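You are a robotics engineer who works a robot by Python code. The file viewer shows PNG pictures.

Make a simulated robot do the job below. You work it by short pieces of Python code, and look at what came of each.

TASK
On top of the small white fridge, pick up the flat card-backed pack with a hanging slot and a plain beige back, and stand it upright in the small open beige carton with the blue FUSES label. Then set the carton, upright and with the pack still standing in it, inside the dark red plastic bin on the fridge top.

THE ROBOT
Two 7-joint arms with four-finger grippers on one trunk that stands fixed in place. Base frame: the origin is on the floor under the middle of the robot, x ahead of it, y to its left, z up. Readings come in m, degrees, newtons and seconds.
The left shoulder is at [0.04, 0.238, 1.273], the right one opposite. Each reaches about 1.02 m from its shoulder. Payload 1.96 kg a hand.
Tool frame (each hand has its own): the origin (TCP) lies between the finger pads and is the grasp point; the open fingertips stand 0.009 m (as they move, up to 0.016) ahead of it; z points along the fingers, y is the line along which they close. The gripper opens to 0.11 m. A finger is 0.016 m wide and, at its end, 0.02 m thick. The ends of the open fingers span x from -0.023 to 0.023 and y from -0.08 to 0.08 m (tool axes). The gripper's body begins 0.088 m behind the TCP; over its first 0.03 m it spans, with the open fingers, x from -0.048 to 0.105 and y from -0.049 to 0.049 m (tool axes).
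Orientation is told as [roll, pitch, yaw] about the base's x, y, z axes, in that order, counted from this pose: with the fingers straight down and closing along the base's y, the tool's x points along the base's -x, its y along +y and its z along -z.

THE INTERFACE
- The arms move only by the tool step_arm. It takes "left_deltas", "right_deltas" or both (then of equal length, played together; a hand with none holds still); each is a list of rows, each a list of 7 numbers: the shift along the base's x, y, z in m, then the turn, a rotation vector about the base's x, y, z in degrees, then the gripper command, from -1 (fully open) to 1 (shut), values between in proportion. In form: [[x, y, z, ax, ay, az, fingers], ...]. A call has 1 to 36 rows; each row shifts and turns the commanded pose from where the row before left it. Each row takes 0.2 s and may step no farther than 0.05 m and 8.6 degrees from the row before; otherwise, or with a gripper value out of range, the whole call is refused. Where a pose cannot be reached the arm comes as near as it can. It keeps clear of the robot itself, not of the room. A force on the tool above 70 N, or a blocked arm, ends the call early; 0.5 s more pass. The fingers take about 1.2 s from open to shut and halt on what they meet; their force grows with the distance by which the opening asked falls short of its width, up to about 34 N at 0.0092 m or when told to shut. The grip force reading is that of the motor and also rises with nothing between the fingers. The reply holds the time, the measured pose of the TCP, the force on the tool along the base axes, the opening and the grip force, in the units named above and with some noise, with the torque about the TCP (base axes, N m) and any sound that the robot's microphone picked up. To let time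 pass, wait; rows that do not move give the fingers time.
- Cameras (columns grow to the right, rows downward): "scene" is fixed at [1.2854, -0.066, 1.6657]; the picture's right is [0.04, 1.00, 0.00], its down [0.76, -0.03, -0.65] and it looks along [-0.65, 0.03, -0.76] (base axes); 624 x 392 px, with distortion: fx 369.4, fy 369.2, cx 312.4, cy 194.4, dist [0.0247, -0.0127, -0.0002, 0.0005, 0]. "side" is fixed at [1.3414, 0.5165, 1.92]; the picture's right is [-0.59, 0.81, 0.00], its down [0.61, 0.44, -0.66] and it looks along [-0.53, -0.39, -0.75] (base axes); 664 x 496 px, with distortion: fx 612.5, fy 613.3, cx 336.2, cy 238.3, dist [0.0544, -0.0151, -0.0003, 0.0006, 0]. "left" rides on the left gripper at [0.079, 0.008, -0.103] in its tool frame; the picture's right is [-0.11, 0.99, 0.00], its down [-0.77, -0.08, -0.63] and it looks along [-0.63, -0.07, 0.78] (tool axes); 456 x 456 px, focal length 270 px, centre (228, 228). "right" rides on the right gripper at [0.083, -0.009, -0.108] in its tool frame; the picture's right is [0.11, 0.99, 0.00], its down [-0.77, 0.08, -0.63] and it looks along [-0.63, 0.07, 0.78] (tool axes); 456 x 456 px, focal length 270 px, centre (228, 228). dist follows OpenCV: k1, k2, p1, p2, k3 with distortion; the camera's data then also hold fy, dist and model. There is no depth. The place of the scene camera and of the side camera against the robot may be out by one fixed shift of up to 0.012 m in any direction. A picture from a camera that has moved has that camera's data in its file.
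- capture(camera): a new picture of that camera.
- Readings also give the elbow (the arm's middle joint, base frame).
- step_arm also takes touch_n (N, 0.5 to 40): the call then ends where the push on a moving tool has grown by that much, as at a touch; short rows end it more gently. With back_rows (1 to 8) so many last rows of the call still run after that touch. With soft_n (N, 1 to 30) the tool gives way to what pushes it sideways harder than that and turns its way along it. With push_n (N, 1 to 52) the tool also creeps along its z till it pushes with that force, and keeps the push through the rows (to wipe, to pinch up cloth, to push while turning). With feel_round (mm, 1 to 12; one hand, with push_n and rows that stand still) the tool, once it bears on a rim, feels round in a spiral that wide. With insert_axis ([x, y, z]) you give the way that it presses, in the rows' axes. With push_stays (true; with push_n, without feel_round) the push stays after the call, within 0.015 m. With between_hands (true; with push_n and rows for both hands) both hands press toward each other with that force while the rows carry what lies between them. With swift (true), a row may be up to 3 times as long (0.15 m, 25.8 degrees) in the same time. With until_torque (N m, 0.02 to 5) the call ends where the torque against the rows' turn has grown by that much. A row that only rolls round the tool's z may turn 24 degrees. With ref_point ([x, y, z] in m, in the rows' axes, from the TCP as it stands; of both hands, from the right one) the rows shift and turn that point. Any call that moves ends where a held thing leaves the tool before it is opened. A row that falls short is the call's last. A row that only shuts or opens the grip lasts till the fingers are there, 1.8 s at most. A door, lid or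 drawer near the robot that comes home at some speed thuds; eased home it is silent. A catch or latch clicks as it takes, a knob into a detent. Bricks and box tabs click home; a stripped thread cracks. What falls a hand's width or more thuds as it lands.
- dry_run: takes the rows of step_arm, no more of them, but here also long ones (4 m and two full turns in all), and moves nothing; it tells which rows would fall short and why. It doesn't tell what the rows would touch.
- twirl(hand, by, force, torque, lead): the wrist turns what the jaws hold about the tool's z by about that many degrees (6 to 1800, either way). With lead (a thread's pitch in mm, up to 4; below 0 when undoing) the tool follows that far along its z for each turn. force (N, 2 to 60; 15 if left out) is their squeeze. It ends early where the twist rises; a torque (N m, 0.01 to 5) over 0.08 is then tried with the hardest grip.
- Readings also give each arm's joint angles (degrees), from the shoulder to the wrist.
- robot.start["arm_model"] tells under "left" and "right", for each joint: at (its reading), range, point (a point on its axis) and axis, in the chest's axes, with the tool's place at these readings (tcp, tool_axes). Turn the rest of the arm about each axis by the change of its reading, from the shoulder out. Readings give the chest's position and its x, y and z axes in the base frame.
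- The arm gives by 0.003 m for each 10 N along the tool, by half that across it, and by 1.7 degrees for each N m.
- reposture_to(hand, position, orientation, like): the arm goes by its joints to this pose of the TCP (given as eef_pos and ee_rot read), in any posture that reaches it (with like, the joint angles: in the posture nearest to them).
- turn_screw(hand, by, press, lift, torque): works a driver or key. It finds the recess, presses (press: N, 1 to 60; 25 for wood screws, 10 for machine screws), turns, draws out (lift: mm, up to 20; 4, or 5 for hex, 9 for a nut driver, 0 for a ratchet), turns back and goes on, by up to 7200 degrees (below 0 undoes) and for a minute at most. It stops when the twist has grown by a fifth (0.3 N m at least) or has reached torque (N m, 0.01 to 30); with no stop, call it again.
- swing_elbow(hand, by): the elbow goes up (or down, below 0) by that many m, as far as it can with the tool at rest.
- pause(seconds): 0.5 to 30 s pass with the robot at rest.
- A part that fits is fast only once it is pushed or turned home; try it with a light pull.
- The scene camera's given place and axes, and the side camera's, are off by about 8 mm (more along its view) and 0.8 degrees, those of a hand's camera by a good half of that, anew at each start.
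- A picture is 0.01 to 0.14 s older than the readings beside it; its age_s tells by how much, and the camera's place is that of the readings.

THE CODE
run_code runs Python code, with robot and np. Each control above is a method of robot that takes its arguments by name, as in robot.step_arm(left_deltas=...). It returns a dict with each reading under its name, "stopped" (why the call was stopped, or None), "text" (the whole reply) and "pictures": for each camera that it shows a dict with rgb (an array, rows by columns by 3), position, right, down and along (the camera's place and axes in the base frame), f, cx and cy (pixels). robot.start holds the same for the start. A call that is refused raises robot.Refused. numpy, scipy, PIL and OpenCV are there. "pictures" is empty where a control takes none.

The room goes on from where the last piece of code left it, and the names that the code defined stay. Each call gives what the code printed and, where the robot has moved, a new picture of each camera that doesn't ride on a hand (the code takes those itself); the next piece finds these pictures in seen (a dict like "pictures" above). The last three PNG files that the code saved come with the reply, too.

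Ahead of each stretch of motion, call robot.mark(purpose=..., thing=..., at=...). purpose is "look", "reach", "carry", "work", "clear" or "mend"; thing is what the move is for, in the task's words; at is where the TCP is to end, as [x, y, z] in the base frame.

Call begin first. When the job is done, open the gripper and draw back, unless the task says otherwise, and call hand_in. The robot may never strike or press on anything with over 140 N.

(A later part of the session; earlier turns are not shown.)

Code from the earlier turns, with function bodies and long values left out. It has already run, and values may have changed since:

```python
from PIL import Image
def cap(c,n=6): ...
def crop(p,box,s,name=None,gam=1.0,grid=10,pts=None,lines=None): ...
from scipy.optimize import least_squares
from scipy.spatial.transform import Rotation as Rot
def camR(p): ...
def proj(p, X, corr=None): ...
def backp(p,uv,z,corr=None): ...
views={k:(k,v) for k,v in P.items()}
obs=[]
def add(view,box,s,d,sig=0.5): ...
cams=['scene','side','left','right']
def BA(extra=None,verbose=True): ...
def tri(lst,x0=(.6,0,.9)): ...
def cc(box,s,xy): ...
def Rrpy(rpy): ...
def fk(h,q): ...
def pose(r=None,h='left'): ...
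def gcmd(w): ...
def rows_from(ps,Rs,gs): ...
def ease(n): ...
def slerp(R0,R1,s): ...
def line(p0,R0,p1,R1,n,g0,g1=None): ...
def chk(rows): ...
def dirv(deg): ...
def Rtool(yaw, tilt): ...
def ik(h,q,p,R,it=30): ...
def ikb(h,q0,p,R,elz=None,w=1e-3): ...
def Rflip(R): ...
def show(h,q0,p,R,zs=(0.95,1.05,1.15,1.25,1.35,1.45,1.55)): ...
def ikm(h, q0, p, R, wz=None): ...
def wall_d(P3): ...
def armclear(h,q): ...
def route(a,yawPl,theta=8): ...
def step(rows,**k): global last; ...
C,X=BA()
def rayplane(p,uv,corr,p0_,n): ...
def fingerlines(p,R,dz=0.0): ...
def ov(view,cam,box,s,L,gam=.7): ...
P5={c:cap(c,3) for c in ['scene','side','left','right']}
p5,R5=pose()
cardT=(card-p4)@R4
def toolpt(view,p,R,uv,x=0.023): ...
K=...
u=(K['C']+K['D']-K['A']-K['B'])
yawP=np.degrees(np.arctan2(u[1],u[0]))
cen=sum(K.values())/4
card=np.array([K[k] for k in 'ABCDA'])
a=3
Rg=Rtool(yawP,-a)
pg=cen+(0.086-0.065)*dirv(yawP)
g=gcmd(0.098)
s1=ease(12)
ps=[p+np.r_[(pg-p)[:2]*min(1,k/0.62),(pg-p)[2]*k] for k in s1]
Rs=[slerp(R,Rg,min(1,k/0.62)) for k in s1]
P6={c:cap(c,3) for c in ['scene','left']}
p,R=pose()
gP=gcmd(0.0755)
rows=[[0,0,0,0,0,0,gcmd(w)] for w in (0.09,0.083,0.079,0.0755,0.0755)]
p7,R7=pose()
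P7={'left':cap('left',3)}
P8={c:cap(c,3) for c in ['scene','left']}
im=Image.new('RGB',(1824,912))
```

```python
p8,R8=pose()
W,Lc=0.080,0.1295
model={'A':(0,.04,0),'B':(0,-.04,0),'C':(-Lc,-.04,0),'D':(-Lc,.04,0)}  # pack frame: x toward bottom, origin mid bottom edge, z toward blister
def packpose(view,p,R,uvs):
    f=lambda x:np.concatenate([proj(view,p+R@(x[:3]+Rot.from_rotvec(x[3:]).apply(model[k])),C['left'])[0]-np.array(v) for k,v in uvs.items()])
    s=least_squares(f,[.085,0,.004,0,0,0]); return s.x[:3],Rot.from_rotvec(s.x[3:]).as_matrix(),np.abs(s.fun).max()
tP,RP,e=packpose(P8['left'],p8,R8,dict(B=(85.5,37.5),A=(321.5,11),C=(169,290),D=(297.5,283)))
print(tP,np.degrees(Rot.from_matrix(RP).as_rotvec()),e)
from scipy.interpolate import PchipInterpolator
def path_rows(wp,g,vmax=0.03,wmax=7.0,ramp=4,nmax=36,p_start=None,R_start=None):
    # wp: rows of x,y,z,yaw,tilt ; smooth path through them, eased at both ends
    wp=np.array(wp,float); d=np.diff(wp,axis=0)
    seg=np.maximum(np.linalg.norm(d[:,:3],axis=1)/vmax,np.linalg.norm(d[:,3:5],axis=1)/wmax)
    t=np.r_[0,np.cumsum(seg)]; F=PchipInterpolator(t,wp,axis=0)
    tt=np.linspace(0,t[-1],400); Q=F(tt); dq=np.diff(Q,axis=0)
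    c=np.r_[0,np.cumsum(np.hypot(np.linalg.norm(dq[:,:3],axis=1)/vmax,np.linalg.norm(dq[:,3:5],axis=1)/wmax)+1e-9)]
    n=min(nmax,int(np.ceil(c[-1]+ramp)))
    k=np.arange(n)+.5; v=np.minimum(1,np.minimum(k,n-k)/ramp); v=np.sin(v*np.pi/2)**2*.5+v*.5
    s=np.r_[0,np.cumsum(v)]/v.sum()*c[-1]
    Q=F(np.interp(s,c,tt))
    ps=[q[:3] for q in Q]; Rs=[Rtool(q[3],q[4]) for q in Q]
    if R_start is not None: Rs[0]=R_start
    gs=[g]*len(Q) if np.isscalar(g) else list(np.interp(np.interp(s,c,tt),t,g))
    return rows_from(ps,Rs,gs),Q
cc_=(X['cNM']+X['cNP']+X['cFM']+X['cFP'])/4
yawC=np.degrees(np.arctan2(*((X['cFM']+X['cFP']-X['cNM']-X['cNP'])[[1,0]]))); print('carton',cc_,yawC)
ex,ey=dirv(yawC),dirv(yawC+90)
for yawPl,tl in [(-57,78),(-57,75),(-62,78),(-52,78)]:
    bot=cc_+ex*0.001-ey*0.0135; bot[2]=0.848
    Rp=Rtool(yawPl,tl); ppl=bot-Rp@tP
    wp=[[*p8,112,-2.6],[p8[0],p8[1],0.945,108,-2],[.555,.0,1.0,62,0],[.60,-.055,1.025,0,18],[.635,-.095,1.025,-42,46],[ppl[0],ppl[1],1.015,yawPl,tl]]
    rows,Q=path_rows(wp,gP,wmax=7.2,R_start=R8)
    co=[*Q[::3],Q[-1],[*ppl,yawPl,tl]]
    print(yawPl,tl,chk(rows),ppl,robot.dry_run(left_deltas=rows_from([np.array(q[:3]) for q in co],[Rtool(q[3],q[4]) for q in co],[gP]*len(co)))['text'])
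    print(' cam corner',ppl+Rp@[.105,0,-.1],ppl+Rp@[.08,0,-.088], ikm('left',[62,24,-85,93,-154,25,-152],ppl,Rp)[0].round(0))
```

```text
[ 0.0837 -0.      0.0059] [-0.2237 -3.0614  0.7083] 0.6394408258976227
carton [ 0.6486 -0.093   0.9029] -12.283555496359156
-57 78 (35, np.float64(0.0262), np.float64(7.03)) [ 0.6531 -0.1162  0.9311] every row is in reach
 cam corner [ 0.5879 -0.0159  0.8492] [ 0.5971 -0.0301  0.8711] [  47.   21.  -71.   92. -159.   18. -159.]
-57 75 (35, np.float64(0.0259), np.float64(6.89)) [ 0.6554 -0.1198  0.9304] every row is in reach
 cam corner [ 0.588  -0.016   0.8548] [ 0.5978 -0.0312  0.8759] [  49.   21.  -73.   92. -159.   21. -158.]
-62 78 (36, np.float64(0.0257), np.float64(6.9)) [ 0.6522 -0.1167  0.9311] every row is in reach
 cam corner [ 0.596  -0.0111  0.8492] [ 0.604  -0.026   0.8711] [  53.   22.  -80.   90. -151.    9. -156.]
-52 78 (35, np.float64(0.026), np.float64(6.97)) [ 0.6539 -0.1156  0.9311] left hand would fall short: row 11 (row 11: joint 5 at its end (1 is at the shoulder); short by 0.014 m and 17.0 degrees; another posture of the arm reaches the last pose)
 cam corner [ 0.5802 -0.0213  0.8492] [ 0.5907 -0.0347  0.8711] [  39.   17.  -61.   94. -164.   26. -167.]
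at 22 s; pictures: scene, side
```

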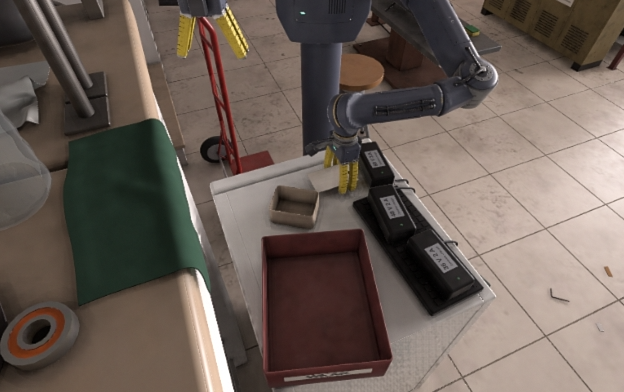

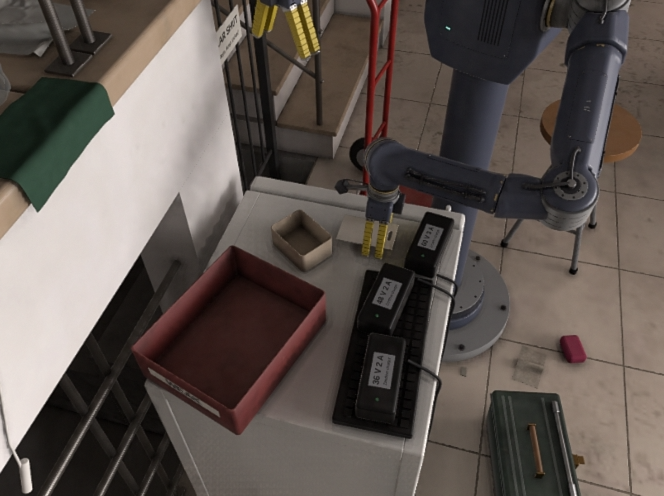

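```python
yawPl,tl=-59,76
bot=cc_+ex*0.001-ey*0.0135; bot[2]=0.848
Rp=Rtool(yawPl,tl); ppl=bot-Rp@tP
wp=[[*p8,112,-2.6],[p8[0],p8[1],0.945,108,-2],[.555,.0,1.0,62,0],[.60,-.055,1.025,0,18],[.635,-.095,1.025,-43,46],[ppl[0],ppl[1],1.012,yawPl,tl]]
rows,Q=path_rows(wp,gP,wmax=7.0,R_start=R8); print(chk(rows))
t=robot.dry_run(left_deltas=rows)['text']; print(t)
if 'every row' in t:
    robot.mark(purpose='carry',thing='flat card-backed pack',at=[float(v) for v in ppl])
    r=step(rows)
    P9={c:cap(c) for c in ['scene','side','left','right']}
    p9,R9=pose()
    crop(P9['scene'],(250,130,370,240),9,'a.png',0.7)
    crop(P9['side'],(255,140,395,280),8,'b.png',0.7)
    im=Image.new('RGB',(1824,912)); im.paste(crop(P9['left'],(0,0,456,456),2,None,0.9,grid=20),(0,0)); im.paste(crop(P9['right'],(260,140,442,322),5,None,0.8,grid=20),(912,0)); im.save('c.png')
```

```text
(36, np.float64(0.0259), np.float64(6.73))
every row is in reach
stopped None t 29.2 pos [0.6544, -0.1172, 1.0114] rot [0.3, -75.9, -59.3] F [-0.3, -0.1, -0.7] T [-0.01, -0.03, 0.04] w 0.0809 grip 13.7 q [61.5, 24.3, -81.1, 99.0, -163.2, 23.1, -142.9] elb [0.4073, 0.3883, 1.081]
at 29 s; pictures: scene, side, a.png, b.png, c.png
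```

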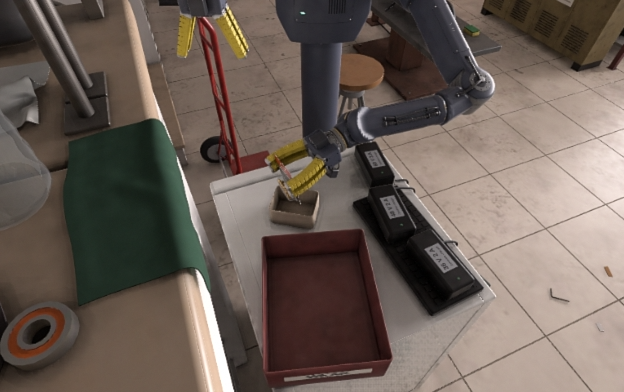

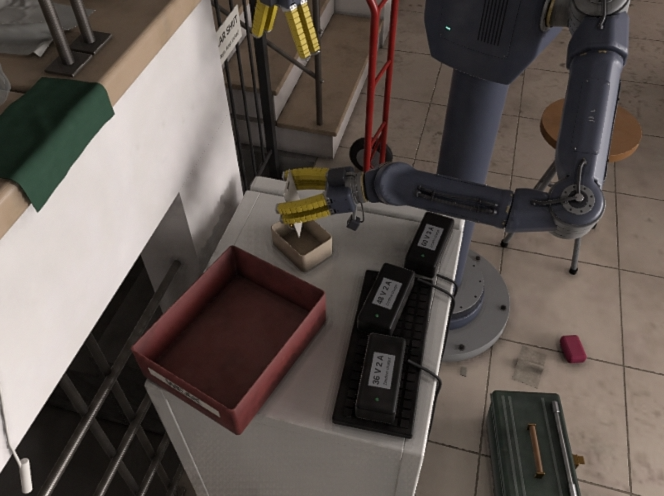

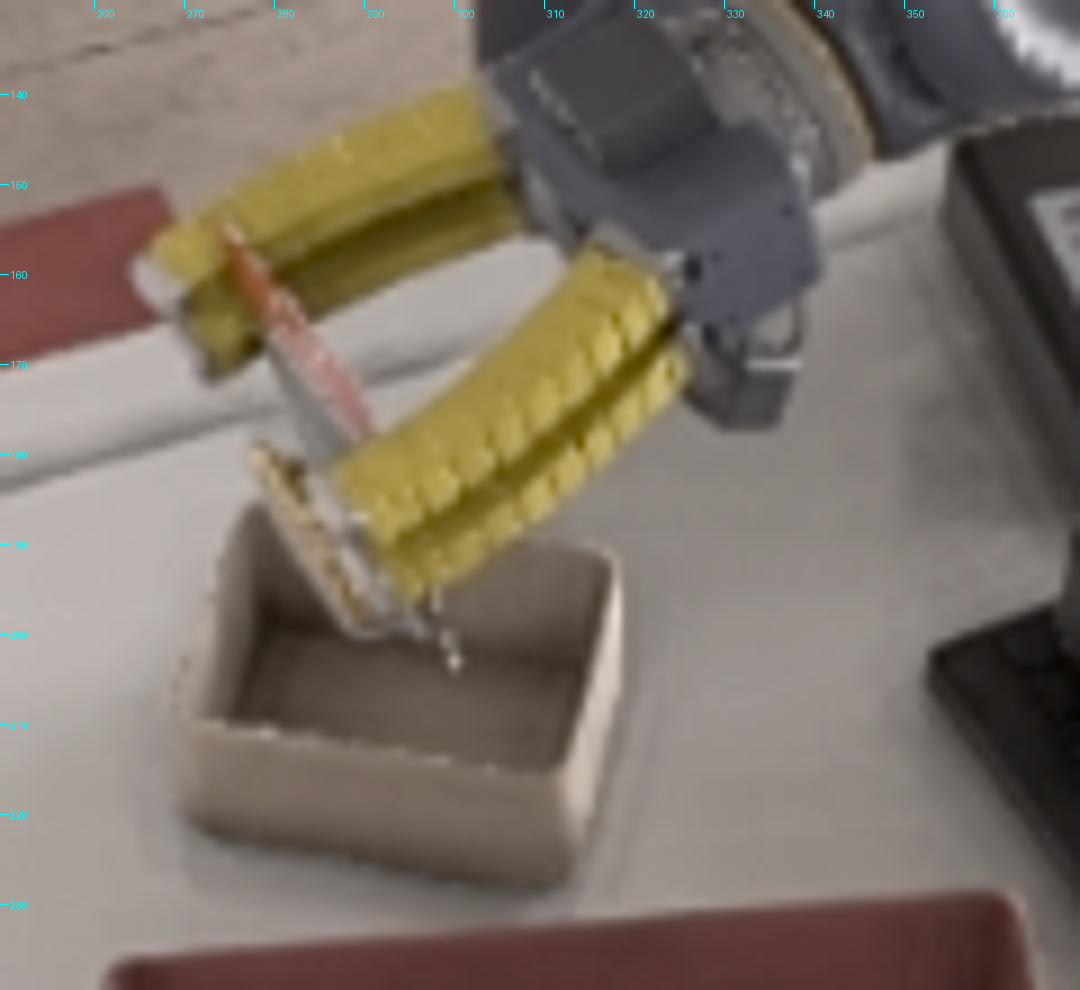

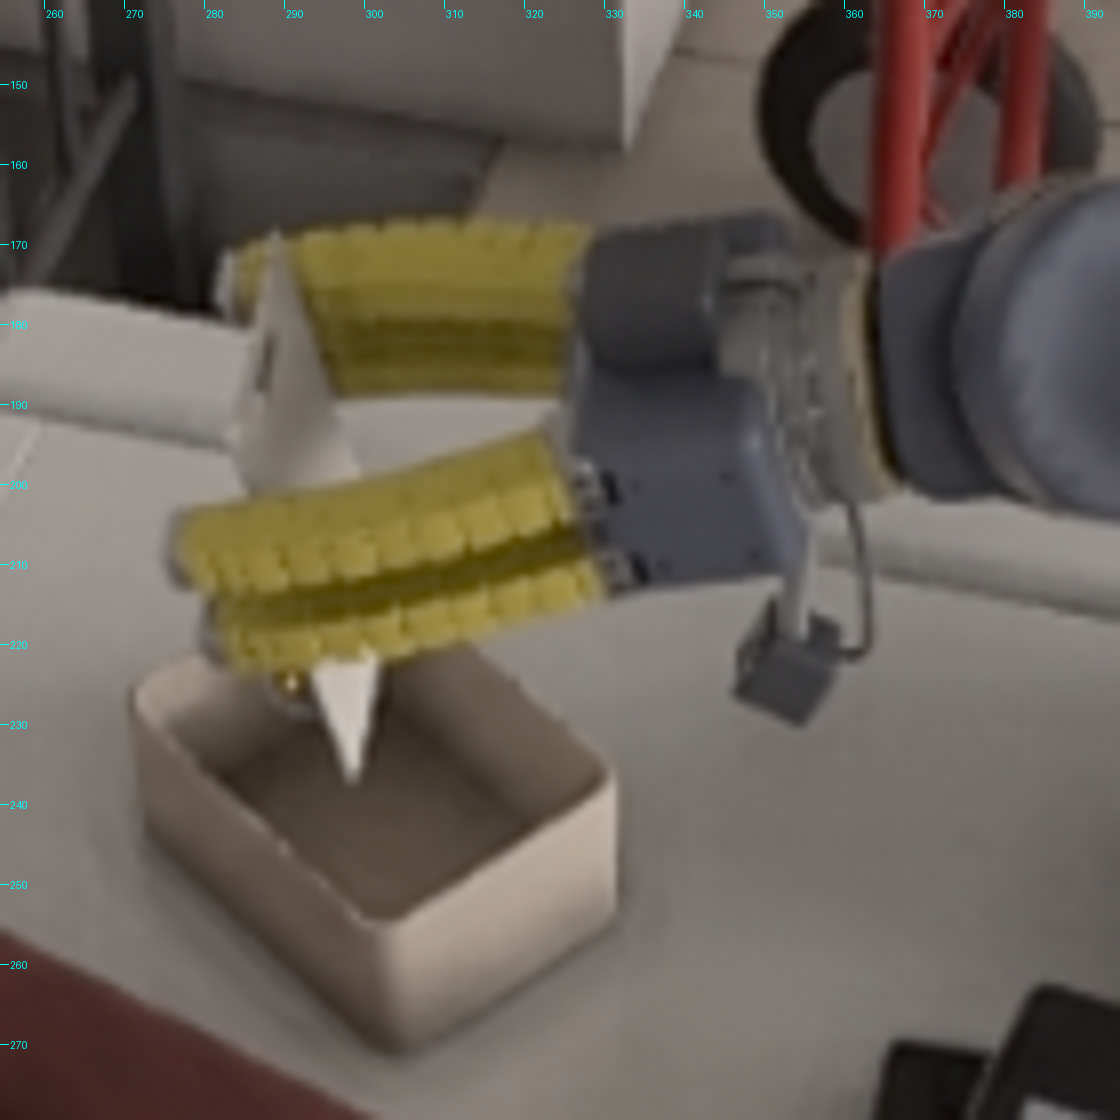

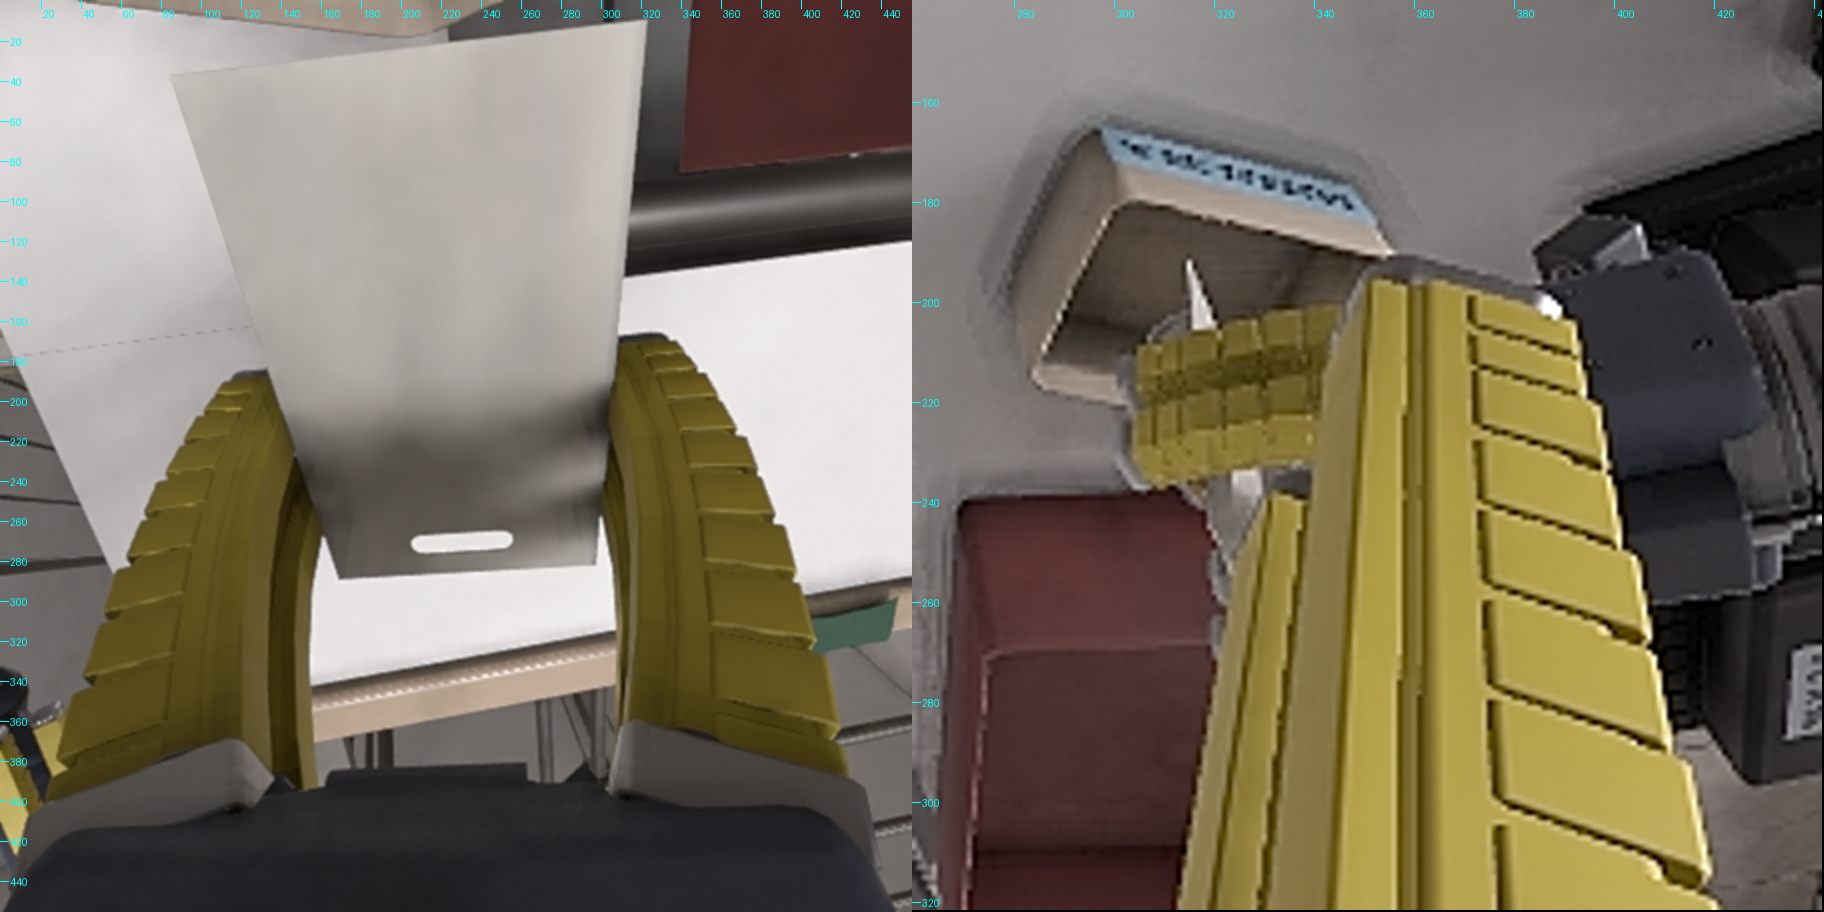

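```python
for c in cams: views[c+'9']=(c,P9[c])
views['left8']=('left',P8['left']); views['left5']=('left',P5['left'])
add('scene9',(250,130),9,dict(C9=(230,228),A9=(456,668)))
add('side9',(255,140),8,dict(C9=(276,230),D9=(230,440,1),A9=(352,787)))
add('right9',(260,140),5,dict(B9=(276,258)))
add('left9',(0,0),2,dict(B9=(171,76),A9=(646,20),C9=(340,579),D9=(595,564),bNM=(682,171,1.5)))
add('left8',(0,0),2,dict(led60=(347,731),l60b=(414,704)),1)
add('left5',(0,0),2,dict(led60=(362,600),l60b=(420,562),l60a=(590,570),l60c=(420,635),l60d=(578,642)),0.7)
def extra(C,X):
    d=lambda a,b:np.linalg.norm(X[a]-X[b]); r=[]
    for a_,b in ['AB','DC','AD','BC','AC','BD']: r.append((d(a_,b)-d(a_+'9',b+'9'))/.0003)
    for s in ('','9'):
        r+=list((X['A'+s]+X['C'+s]-X['B'+s]-X['D'+s])/.0003); r.append((d('A'+s,'C'+s)-d('B'+s,'D'+s))/.0003)
    return r
Cold,Xold=C,X
C,X=BA(extra)
for k in ['A9','B9','C9','D9']: print(k,R9.T@(X[k]-p9))
```

```text
scene [0.0029 0.0142 0.1306] [-4.788  -1.1464  1.2009]
side [0.0314 0.0417 0.1451] [-2.0593 -2.3904  3.5335]
left [-0.0179 -0.0992  0.1171] [-3.8631  0.3921  0.749 ]
right [ 0.0035 -0.0557  0.0922] [-0.2305 -2.0225 -1.4641]
A [ 0.5432 -0.0349  0.7362] [0.0017 0.0023 0.0065]
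A9 [ 0.588  -0.079   0.9308] [0.0052 0.0035 0.0054]
B [ 0.6079 -0.0107  0.7366] [0.0018 0.0024 0.0064]
B9 [ 0.6469 -0.0434  0.9322] [0.0053 0.0039 0.0053]
C [0.5682 0.0956 0.741 ] [0.0015 0.0027 0.0067]
C9 [ 0.6402 -0.0274  0.8201] [0.0058 0.0046 0.0053]
D [0.5033 0.0713 0.7406] [0.0018 0.0024 0.0069]
D9 [ 0.581  -0.063   0.8186] [0.0058 0.0042 0.0054]
bFM [ 1.0761 -0.1585  0.847 ] [0.0074 0.0063 0.0076]
bFP [1.0619 0.0693 0.8408] [0.0068 0.0053 0.0078]
bNM [ 0.7231 -0.1994  0.9209] [0.0044 0.0042 0.0037]
bNP [0.7823 0.0535 0.8253] [0.004  0.0035 0.0066]
cFM [ 0.6966 -0.1665  0.7954] [0.0043 0.0047 0.007 ]
cFP [ 0.7168 -0.06    0.7844] [0.0038 0.0037 0.0067]
cNM [ 0.617  -0.1499  0.7881] [0.0036 0.0044 0.0069]
cNP [ 0.6341 -0.0394  0.7794] [0.0029 0.0032 0.0065]
kb [0.6376 0.0517 0.7255] [0.0028 0.0027 0.0071]
l36a [0.826 0.19  0.795] [0.0045 0.0035 0.0069]
l36b [0.8883 0.2176 0.7974] [0.0052 0.004  0.0073]
l36c [0.8732 0.2525 0.7989] [0.0052 0.004  0.0072]
l36d [0.8112 0.2239 0.7956] [0.0045 0.0035 0.007 ]
l48a [0.6675 0.1099 0.779 ] [0.0022 0.0029 0.0059]
l48b [0.7401 0.1289 0.7927] [0.0033 0.0029 0.0065]
l48c [0.7301 0.1652 0.7885] [0.0033 0.0028 0.0066]
l48d [0.6617 0.1448 0.7773] [0.0023 0.0031 0.0057]
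l60a [0.4792 0.1005 0.7505] [0.0014 0.0024 0.0059]
l60b [0.5457 0.1138 0.7542] [0.0016 0.0022 0.0061]
l60c [0.5375 0.1524 0.7532] [0.0016 0.0021 0.0059]
l60d [0.4703 0.1396 0.7504] [0.0014 0.0022 0.0058]
led36 [0.9015 0.2442 0.8001] [0.0054 0.0042 0.0074]
led48 [0.7578 0.1519 0.7943] [0.0035 0.003  0.0066]
led60 [0.5639 0.1379 0.7547] [0.0018 0.0022 0.0059]
slot [0.5382 0.0757 0.7309] [0.0014 0.0022 0.0062]
res left A [4.4766 1.272 ]
res left B [ 1.594  -2.9572]
res left D [0.3095 6.8839]
res left l60a [1.6191 0.1048]
res left l60d [1.5006 0.214 ]
res right A [ 4.6764 -0.2025]
res right B [ 3.5491 -5.3044]
res right D [-4.6689  5.7728]
res right C [-3.5965 -0.1242]
res right slot [-4.3501 -0.235 ]
res right l48a [-3.8425 -7.0007]
res right cNM [ 2.1632 -0.5314]
res right cFM [ 3.5985 -0.6108]
res right cFP [ 1.1213 -4.8619]
res side A [1.5205 1.0131]
res side B [2.9363 0.0121]
res side D [-2.4622 -3.387 ]
res side C [-2.4169 -5.0452]
res side led60 [-1.1925 -0.0412]
res side l60b [-1.0592 -0.3606]
res scene A [2.8591 0.0703]
res scene B [ 2.2912 -1.1669]
res scene C [-1.9318 -2.7909]
res scene D [ 0.626  -2.0272]
res scene l48a [-1.6606  0.7245]
res scene l48d [-3.049   1.4566]
res side cNM [-3.6192 -0.4796]
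res side cFM [-3.0305 -0.2815]
res side l48d [-2.3452  0.2626]
res side bNM [  4.201  -57.4627]
res side kb [1.8298 0.3688]
res scene bNM [-15.0071 -48.5292]
res left led36 [-1.2637 -0.9112]
res left l48a [-1.2991 -3.5906]
res left l48d [-2.3104 -3.4118]
res left l36b [-2.0619 -1.7004]
res left l36c [-1.0273 -0.0757]
res left bFP [-1.4716  0.4925]
res left bFM [-2.8106  1.9754]
res left kb [-1.5454 -4.4404]
res right led36 [0.1549 2.066 ]
res right bNM [-0.7773  2.0375]
res right bFM [ 0.1245 -1.0176]
res right l36a [-0.1838  1.1909]
res right l36b [0.2363 1.1373]
res left1 C [1.0435 0.3979]
res left1 l60a [ 1.7405 -0.3764]
res left1 l48a [-0.2384  5.8306]
res left1 l48d [0.0158 1.3286]
res left1 kb [-2.6955 -0.5007]
res scene9 C9 [48.4083 27.8779]
res scene9 A9 [ -0.0049 -66.0246]
res side9 C9 [44.6434 58.9874]
res side9 D9 [52.7515  8.5224]
res side9 A9 [ 25.0237 -73.6276]
res right9 B9 [75.3042 57.8731]
res left8 led60 [-8.6982 -2.9066]
res left8 l60b [-6.2005 -4.3442]
res left5 led60 [-0.5939  2.652 ]
res left5 l60b [-1.085   3.7277]
res left5 l60c [-1.563   1.7781]
res left5 l60d [-1.5076  0.0567]
A9 [ 0.0945 -0.0374 -0.0453]
B9 [ 0.0932  0.0315 -0.0458]
C9 [ 0.2061  0.0338 -0.0351]
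D9 [ 0.2075 -0.0353 -0.0347]
at 29 s; pictures: none, as the robot has not moved
```

```python
def BA2(C0,X0,extra=None,show=None):
    names=sorted({o[1] for o in obs})
    def unpack(x): return {c:x[6*i:6*i+6] for i,c in enumerate(cams)},{n:x[24+3*i:27+3*i] for i,n in enumerate(names)}
    grp={}
    for v,n,uv,s in obs: grp.setdefault(v,[]).append((n,uv,s))
    def res(x):
        C,X=unpack(x); r=[]
        for v,l in grp.items():
            c,p=views[v]; r+=list(((proj(p,np.array([X[o[0]] for o in l]),C[c])-np.array([o[1] for o in l]))/np.array([[o[2]] for o in l])).ravel())
        for c in cams:
            k=1 if c in('scene','side') else .6
            r+=list(C[c][:3]/(np.array([.008,.008,.011])*k))+list(C[c][3:]/np.radians(.55*k))
        if extra: r+=list(extra(C,X))
        return np.array(r)
    x0=np.concatenate([C0[c] for c in cams]+[X0[n] for n in names])
    s=least_squares(res,x0,loss='soft_l1',f_scale=1.5,x_scale=.001)
    C,X=unpack(s.x); sd=np.sqrt(np.diag(np.linalg.inv(s.jac.T@s.jac)))
    for c in cams: print(c,C[c][:3],np.degrees(C[c][3:]))
    for i,n in enumerate(names):
        if not n.startswith('l'): print(n,X[n],sd[24+3*i:27+3*i])
    for v,n,uv,sg in obs:
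        c,p=views[v]; e=proj(p,X[n],C[c])[0]-uv
        if np.abs(e).max()>1.2: print('res',v,n,e)
    return C,X
X0=dict(Xold)
for k in 'ABCD': X0[k+'9']=p9+R9@(tP+RP@model[k])
print('bNM predicted',proj(P9['left'],X0['bNM'],Cold['left'])*2)
C,X=BA2(Cold,X0,extra)
for k in ['A9','B9','C9','D9']: print(k,R9.T@(X[k]-p9))
```

```text
bNM predicted [[692.7643 145.9208]]
scene [ 0.0018 -0.0072  0.0063] [-0.1095 -0.4313 -0.6525]
side [-0.0001 -0.0029 -0.0037] [ 0.1996 -0.1794  0.2141]
left [ 0.0011  0.0008 -0.0173] [-0.4157 -0.112   0.1052]
right [ 0.0005 -0.0018 -0.011 ] [-0.1207 -0.119   0.4657]
A [ 0.5165 -0.0304  0.8727] [0.0006 0.0008 0.0018]
A9 [ 0.6754 -0.0753  0.9296] [0.001  0.0013 0.0012]
B [ 0.5907 -0.0022  0.873 ] [0.0006 0.0008 0.0017]
B9 [ 0.607  -0.1157  0.9284] [0.0008 0.0013 0.0012]
C [0.5448 0.1182 0.8737] [0.0006 0.0007 0.0018]
C9 [ 0.6182 -0.1384  1.0547] [0.0008 0.0012 0.0011]
D [0.4706 0.09   0.8734] [0.0006 0.0007 0.0019]
D9 [ 0.6865 -0.0981  1.056 ] [0.0009 0.0012 0.0011]
bFM [ 1.082  -0.1433  0.9503] [0.0024 0.0022 0.0024]
bFP [1.0623 0.0904 0.9491] [0.0024 0.0019 0.0028]
bNM [ 0.7906 -0.1644  0.9513] [0.0017 0.0018 0.0013]
bNP [0.7719 0.07   0.9522] [0.0019 0.0017 0.0025]
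cFM [ 0.676  -0.1584  0.9121] [0.0019 0.0019 0.0025]
cFP [ 0.7019 -0.0467  0.9123] [0.0016 0.0016 0.0022]
cNM [ 0.5918 -0.1404  0.9126] [0.0017 0.0018 0.0025]
cNP [ 0.6168 -0.0271  0.9135] [0.0017 0.0017 0.0027]
kb [0.6202 0.0677 0.8657] [0.0014 0.0014 0.0027]
slot [0.5116 0.0917 0.8737] [0.0006 0.0007 0.0018]
res left l48b [-1.3926 -0.3242]
res left l36d [ 1.4328 -0.3767]
res left kb [-1.3536 -0.8253]
res scene9 C9 [-1.5601 -1.6303]
res left5 led60 [-0.4005 -1.4286]
A9 [ 0.0855  0.0395 -0.0044]
B9 [ 0.0867 -0.0399 -0.0047]
C9 [-0.042  -0.0418 -0.011 ]
D9 [-0.0432  0.0374 -0.0107]
at 29 s; pictures: none, as the robot has not moved
```

```python
cc_=(X['cNM']+X['cNP']+X['cFM']+X['cFP'])/4
yawC=np.degrees(np.arctan2(*((X['cFM']+X['cFP']-X['cNM']-X['cNP'])[[1,0]]))); ex,ey=dirv(yawC),dirv(yawC+90)
print(cc_,yawC,[( (X[k]-cc_)@ex,(X[k]-cc_)@ey) for k in ['cNM','cNP','cFM','cFP']])
def rrect(hx,hy,r):
    pts=[]
    for (sx,sy),a0 in zip([(1,1),(-1,1),(-1,-1),(1,-1)],[0,90,180,270]):
        for t in np.radians(np.linspace(a0,a0+90,5)): pts.append([sx*(hx-r)+r*np.cos(t),sy*(hy-r)+r*np.sin(t)])
    return np.array(pts+[pts[0]])
def cartonlines(c,yaw,hx=.0432,hy=.0575,h=.061):
    q=rrect(hx,hy,.008); e1,e2=dirv(yaw),dirv(yaw+90); top=c+q[:,:1]*e1+q[:,1:]*e2
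    return [top,top-[0,0,h]]
o9=(X['A9']+X['B9'])/2; px=o9-(X['C9']+X['D9'])/2; px/=np.linalg.norm(px); py=X['A9']-X['B9']+X['D9']-X['C9']; py-=px*(py@px); py/=np.linalg.norm(py)
Rk=np.array([px,py,np.cross(px,py)]).T
tP=R9.T@(o9-p9); RP=R9.T@Rk; print(tP,np.degrees(Rot.from_matrix(RP).as_rotvec()))
def packlines(o,Rk,s0=.012,s1=.085,hw=.03,t=.021):
    L=[np.array([model[k] for k in 'ABCDA'])]
    for z in (0,t): L.append(np.array([[-s0,hw,z],[-s0,-hw,z],[-s1,-hw,z],[-s1,hw,z],[-s0,hw,z]]))
    for s in (s0,s1):
        for y in (hw,-hw): L.append(np.array([[-s,y,0],[-s,y,t]]))
    return [l@Rk.T+o for l in L]
L=packlines(o9,Rk)+cartonlines(cc_,yawC)[:1]
def two(view,cam,box,s,name):
    i1=crop(view,box,s,None,.7); i2=ov(view,cam,box,s,L)
    im=Image.new('RGB',(i1.width*2,i1.height)); im.paste(i1,(0,0)); im.paste(i2,(i1.width,0)); im.save(name)
two(P9['scene'],'scene',(260,148,325,230),13,'a.png')
two(P9['side'],'side',(265,160,340,275),10,'b.png')
two(P9['right'],'right',(275,160,365,275),10,'c.png')
```

```text
[ 0.6466 -0.0931  0.9126] -12.48903289187183 [(np.float64(-0.04326754654514489), np.float64(-0.058004114580285135)), (np.float64(-0.04338857040629972), np.float64(0.05800411458028514)), (np.float64(0.042745141168429056), np.float64(-0.05733318297358162)), (np.float64(0.04391097578301565), np.float64(0.05733318297358166))]
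[ 0.0861 -0.0002 -0.0046] [ 0.2433 -2.8036  0.8894]
at 29 s; pictures: a.png, b.png, c.png
```

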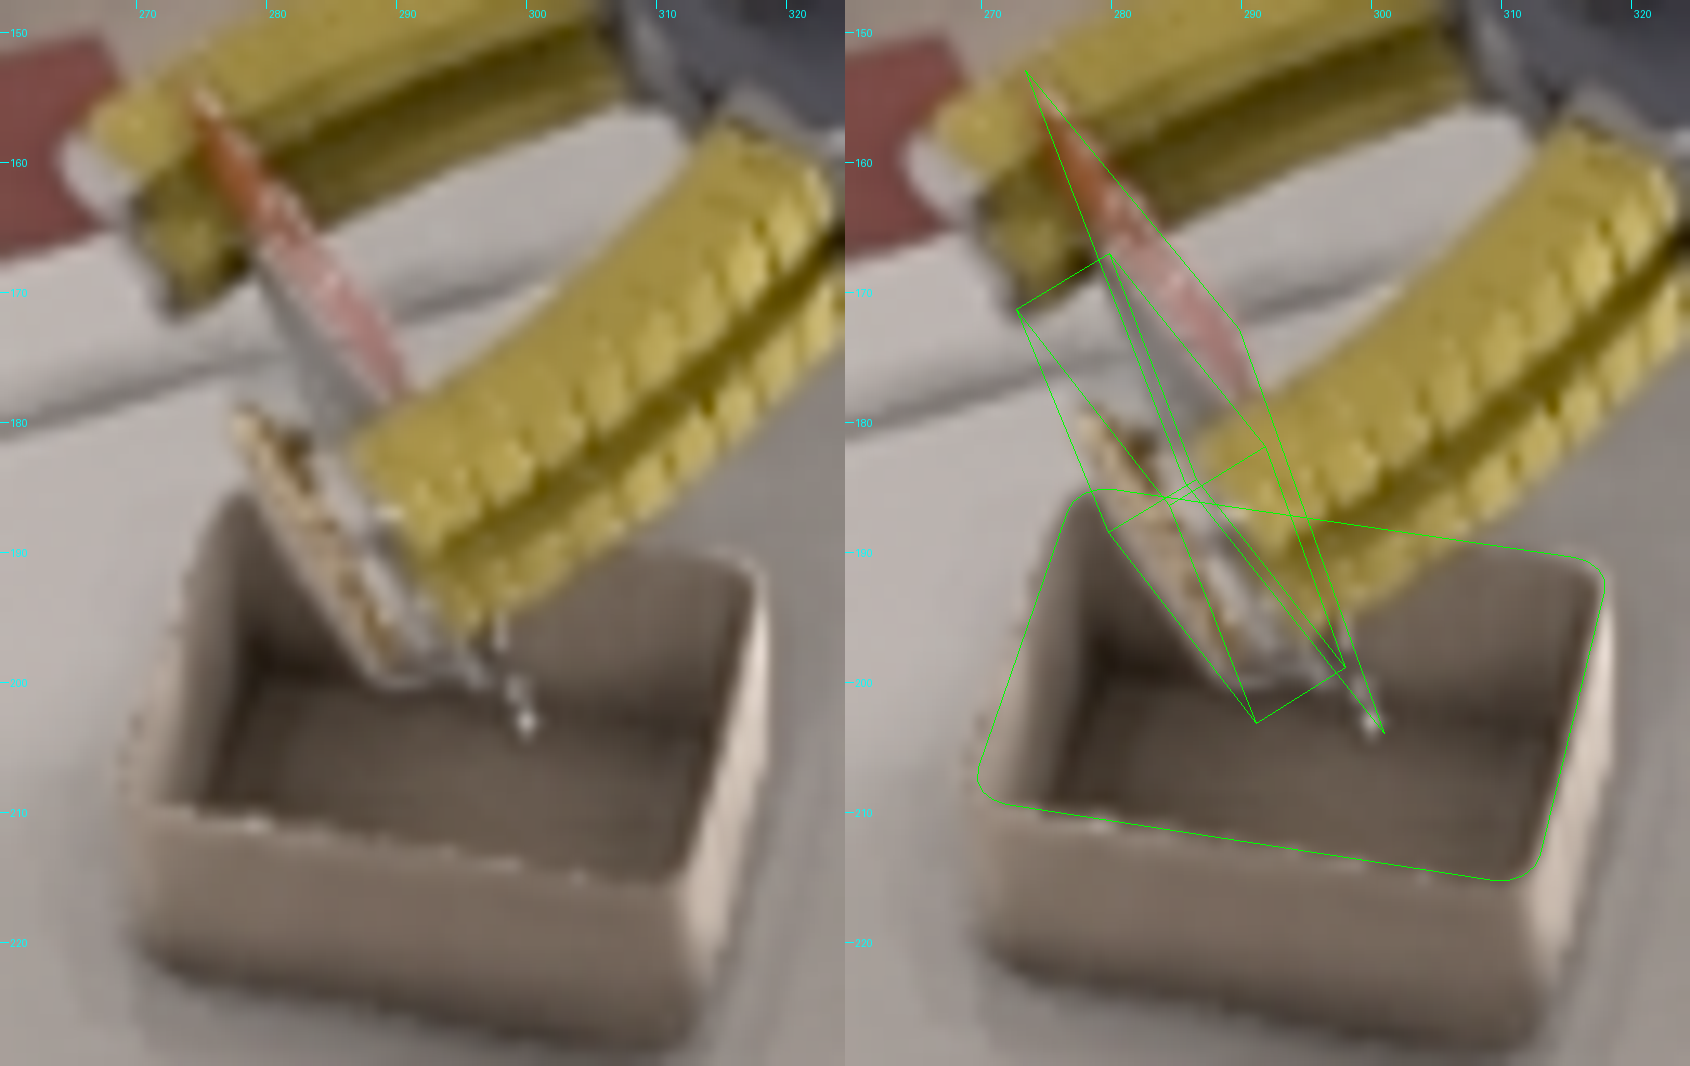

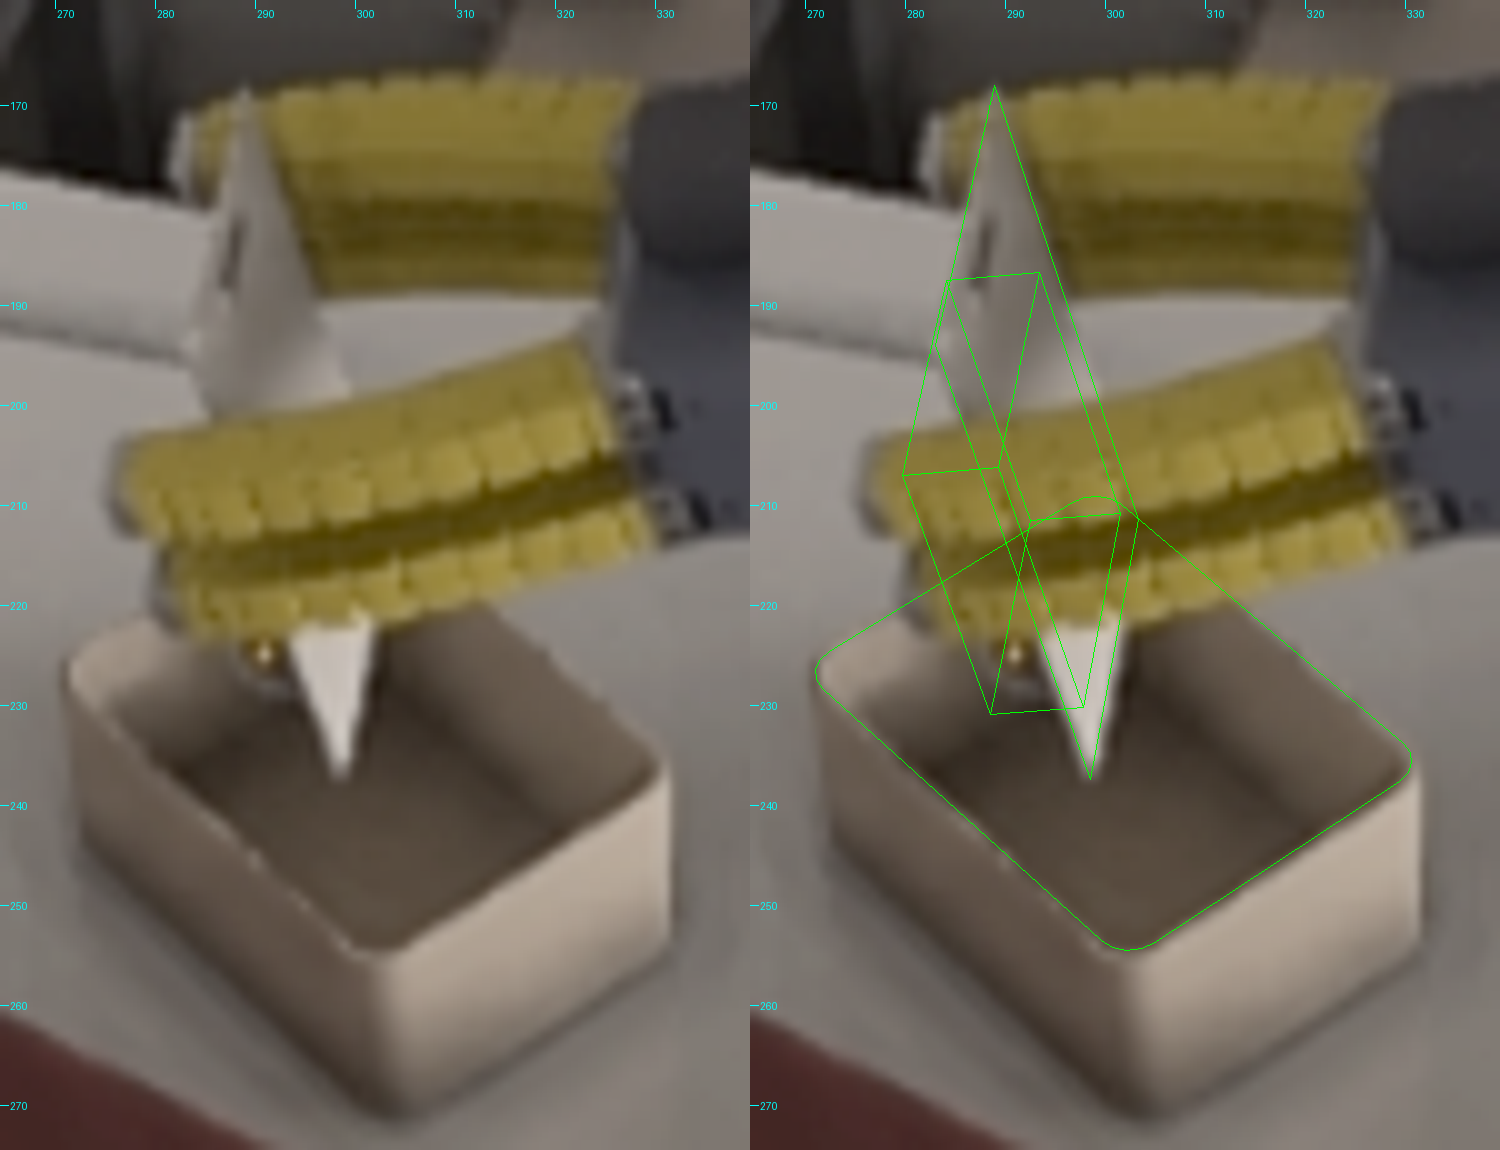

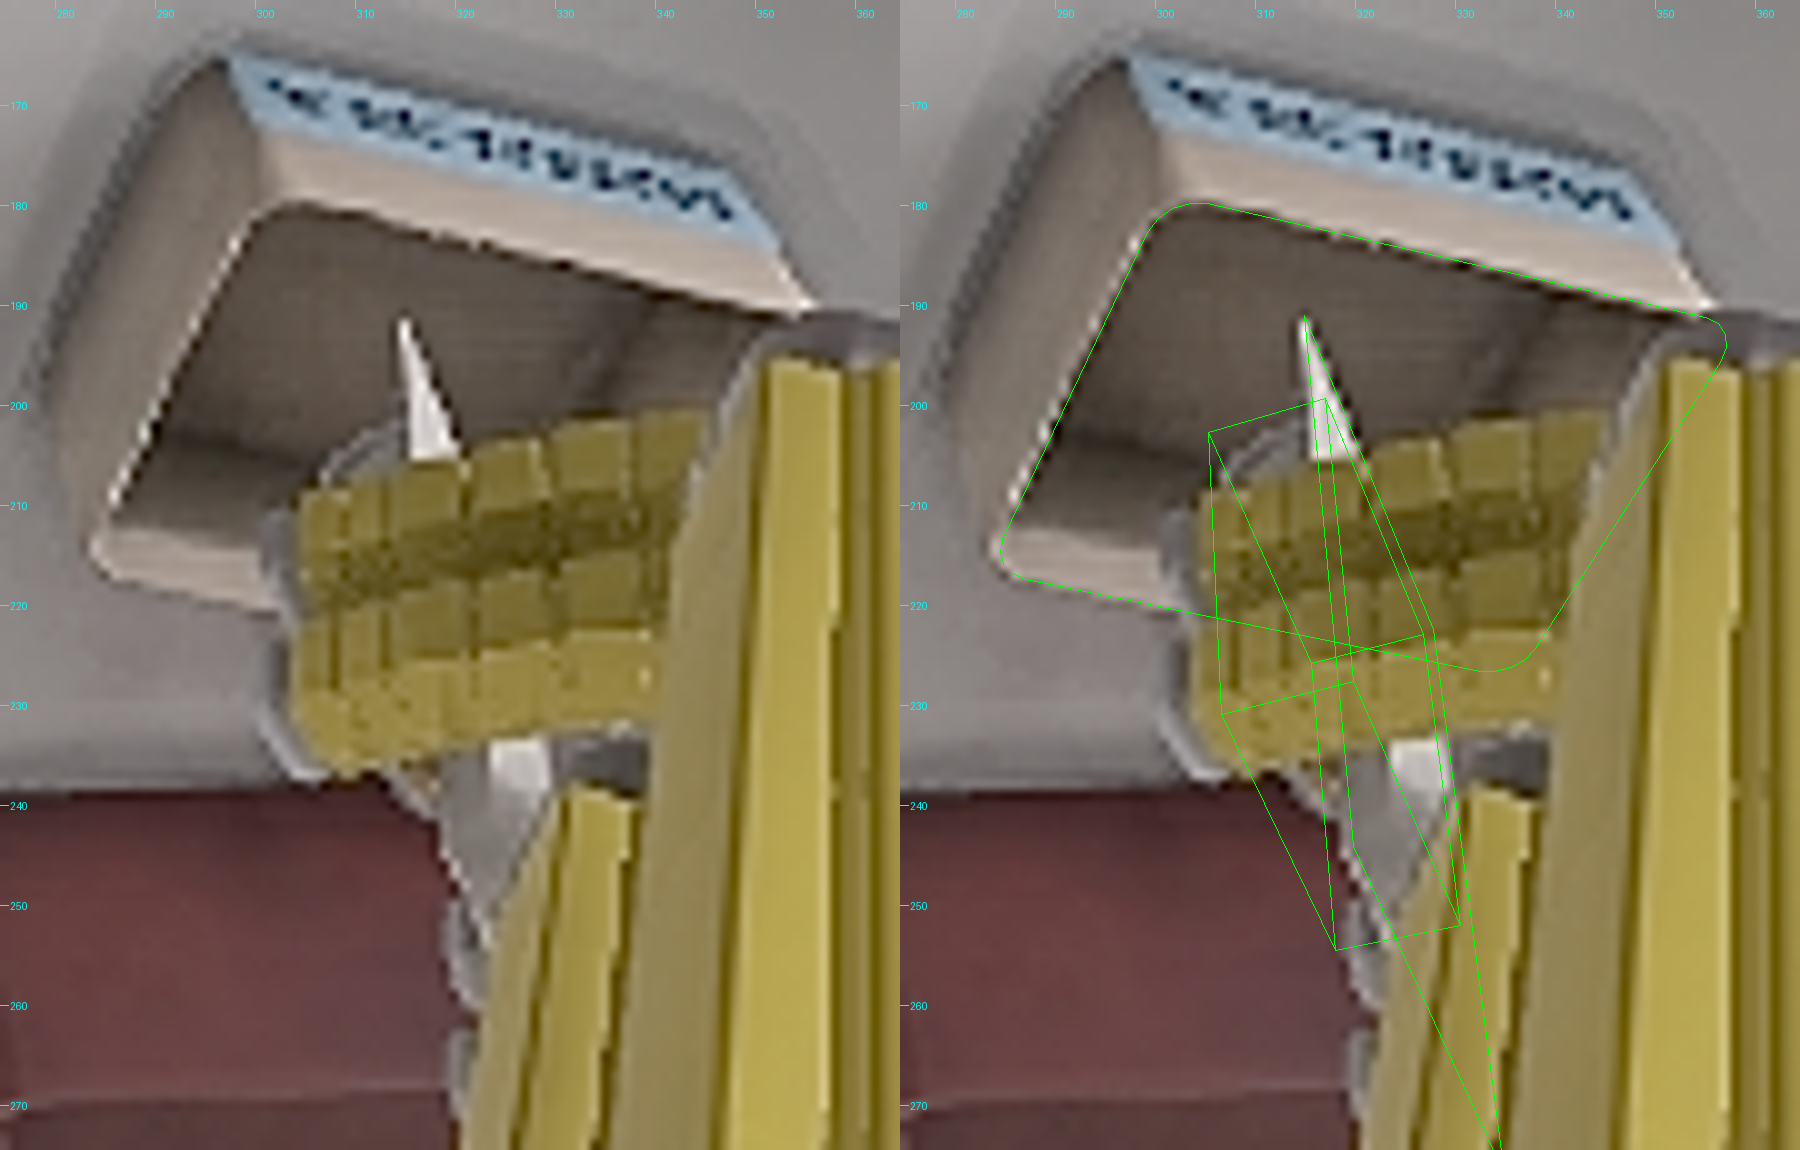

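```python
def onpack(view,cam,uv,z): return Rk.T@(rayplane(view,np.array(uv,float),C[cam],o9+Rk[:,2]*z,Rk[:,2])-o9)
for uv in [(277.5,178.3),(288.3,200.5)]:
    for z in (.019,.021,.022): print(uv,onpack(P9['scene'],'scene',uv,z))
for s0,s1,hw in [(.015,.060,.027)]:
    L=packlines(o9,Rk,s0,s1,hw,.021)
def two(view,cam,box,s,name,lo=40,hi=200):
    v=dict(view); v['rgb']=np.clip((view['rgb'].astype(float)-lo)/(hi-lo)*255,0,255).astype(np.uint8)
    i1=crop(v,box,s,None,.8); i2=ov(v,cam,box,s,L,.8)
    im=Image.new('RGB',(i1.width*2,i1.height)); im.paste(i1,(0,0)); im.paste(i2,(i1.width,0)); im.save(name)
Q9={c:cap(c,16) for c in ['scene','side','right']}
two(Q9['scene'],'scene',(266,160,306,208),20,'a.png',30,170)
two(Q9['side'],'side',(272,185,312,242),18,'b.png',20,160)
two(Q9['right'],'right',(295,185,335,260),14,'c.png',20,140)
```

```text
(277.5, 178.3) [-0.0659 -0.021   0.019 ]
(277.5, 178.3) [-0.0769 -0.0117  0.021 ]
(277.5, 178.3) [-0.0824 -0.007   0.022 ]
(288.3, 200.5) [ 0.0113 -0.0012  0.019 ]
(288.3, 200.5) [-0.0009  0.0077  0.021 ]
(288.3, 200.5) [-0.007   0.0122  0.022 ]
at 29 s; pictures: a.png, b.png, c.png
```

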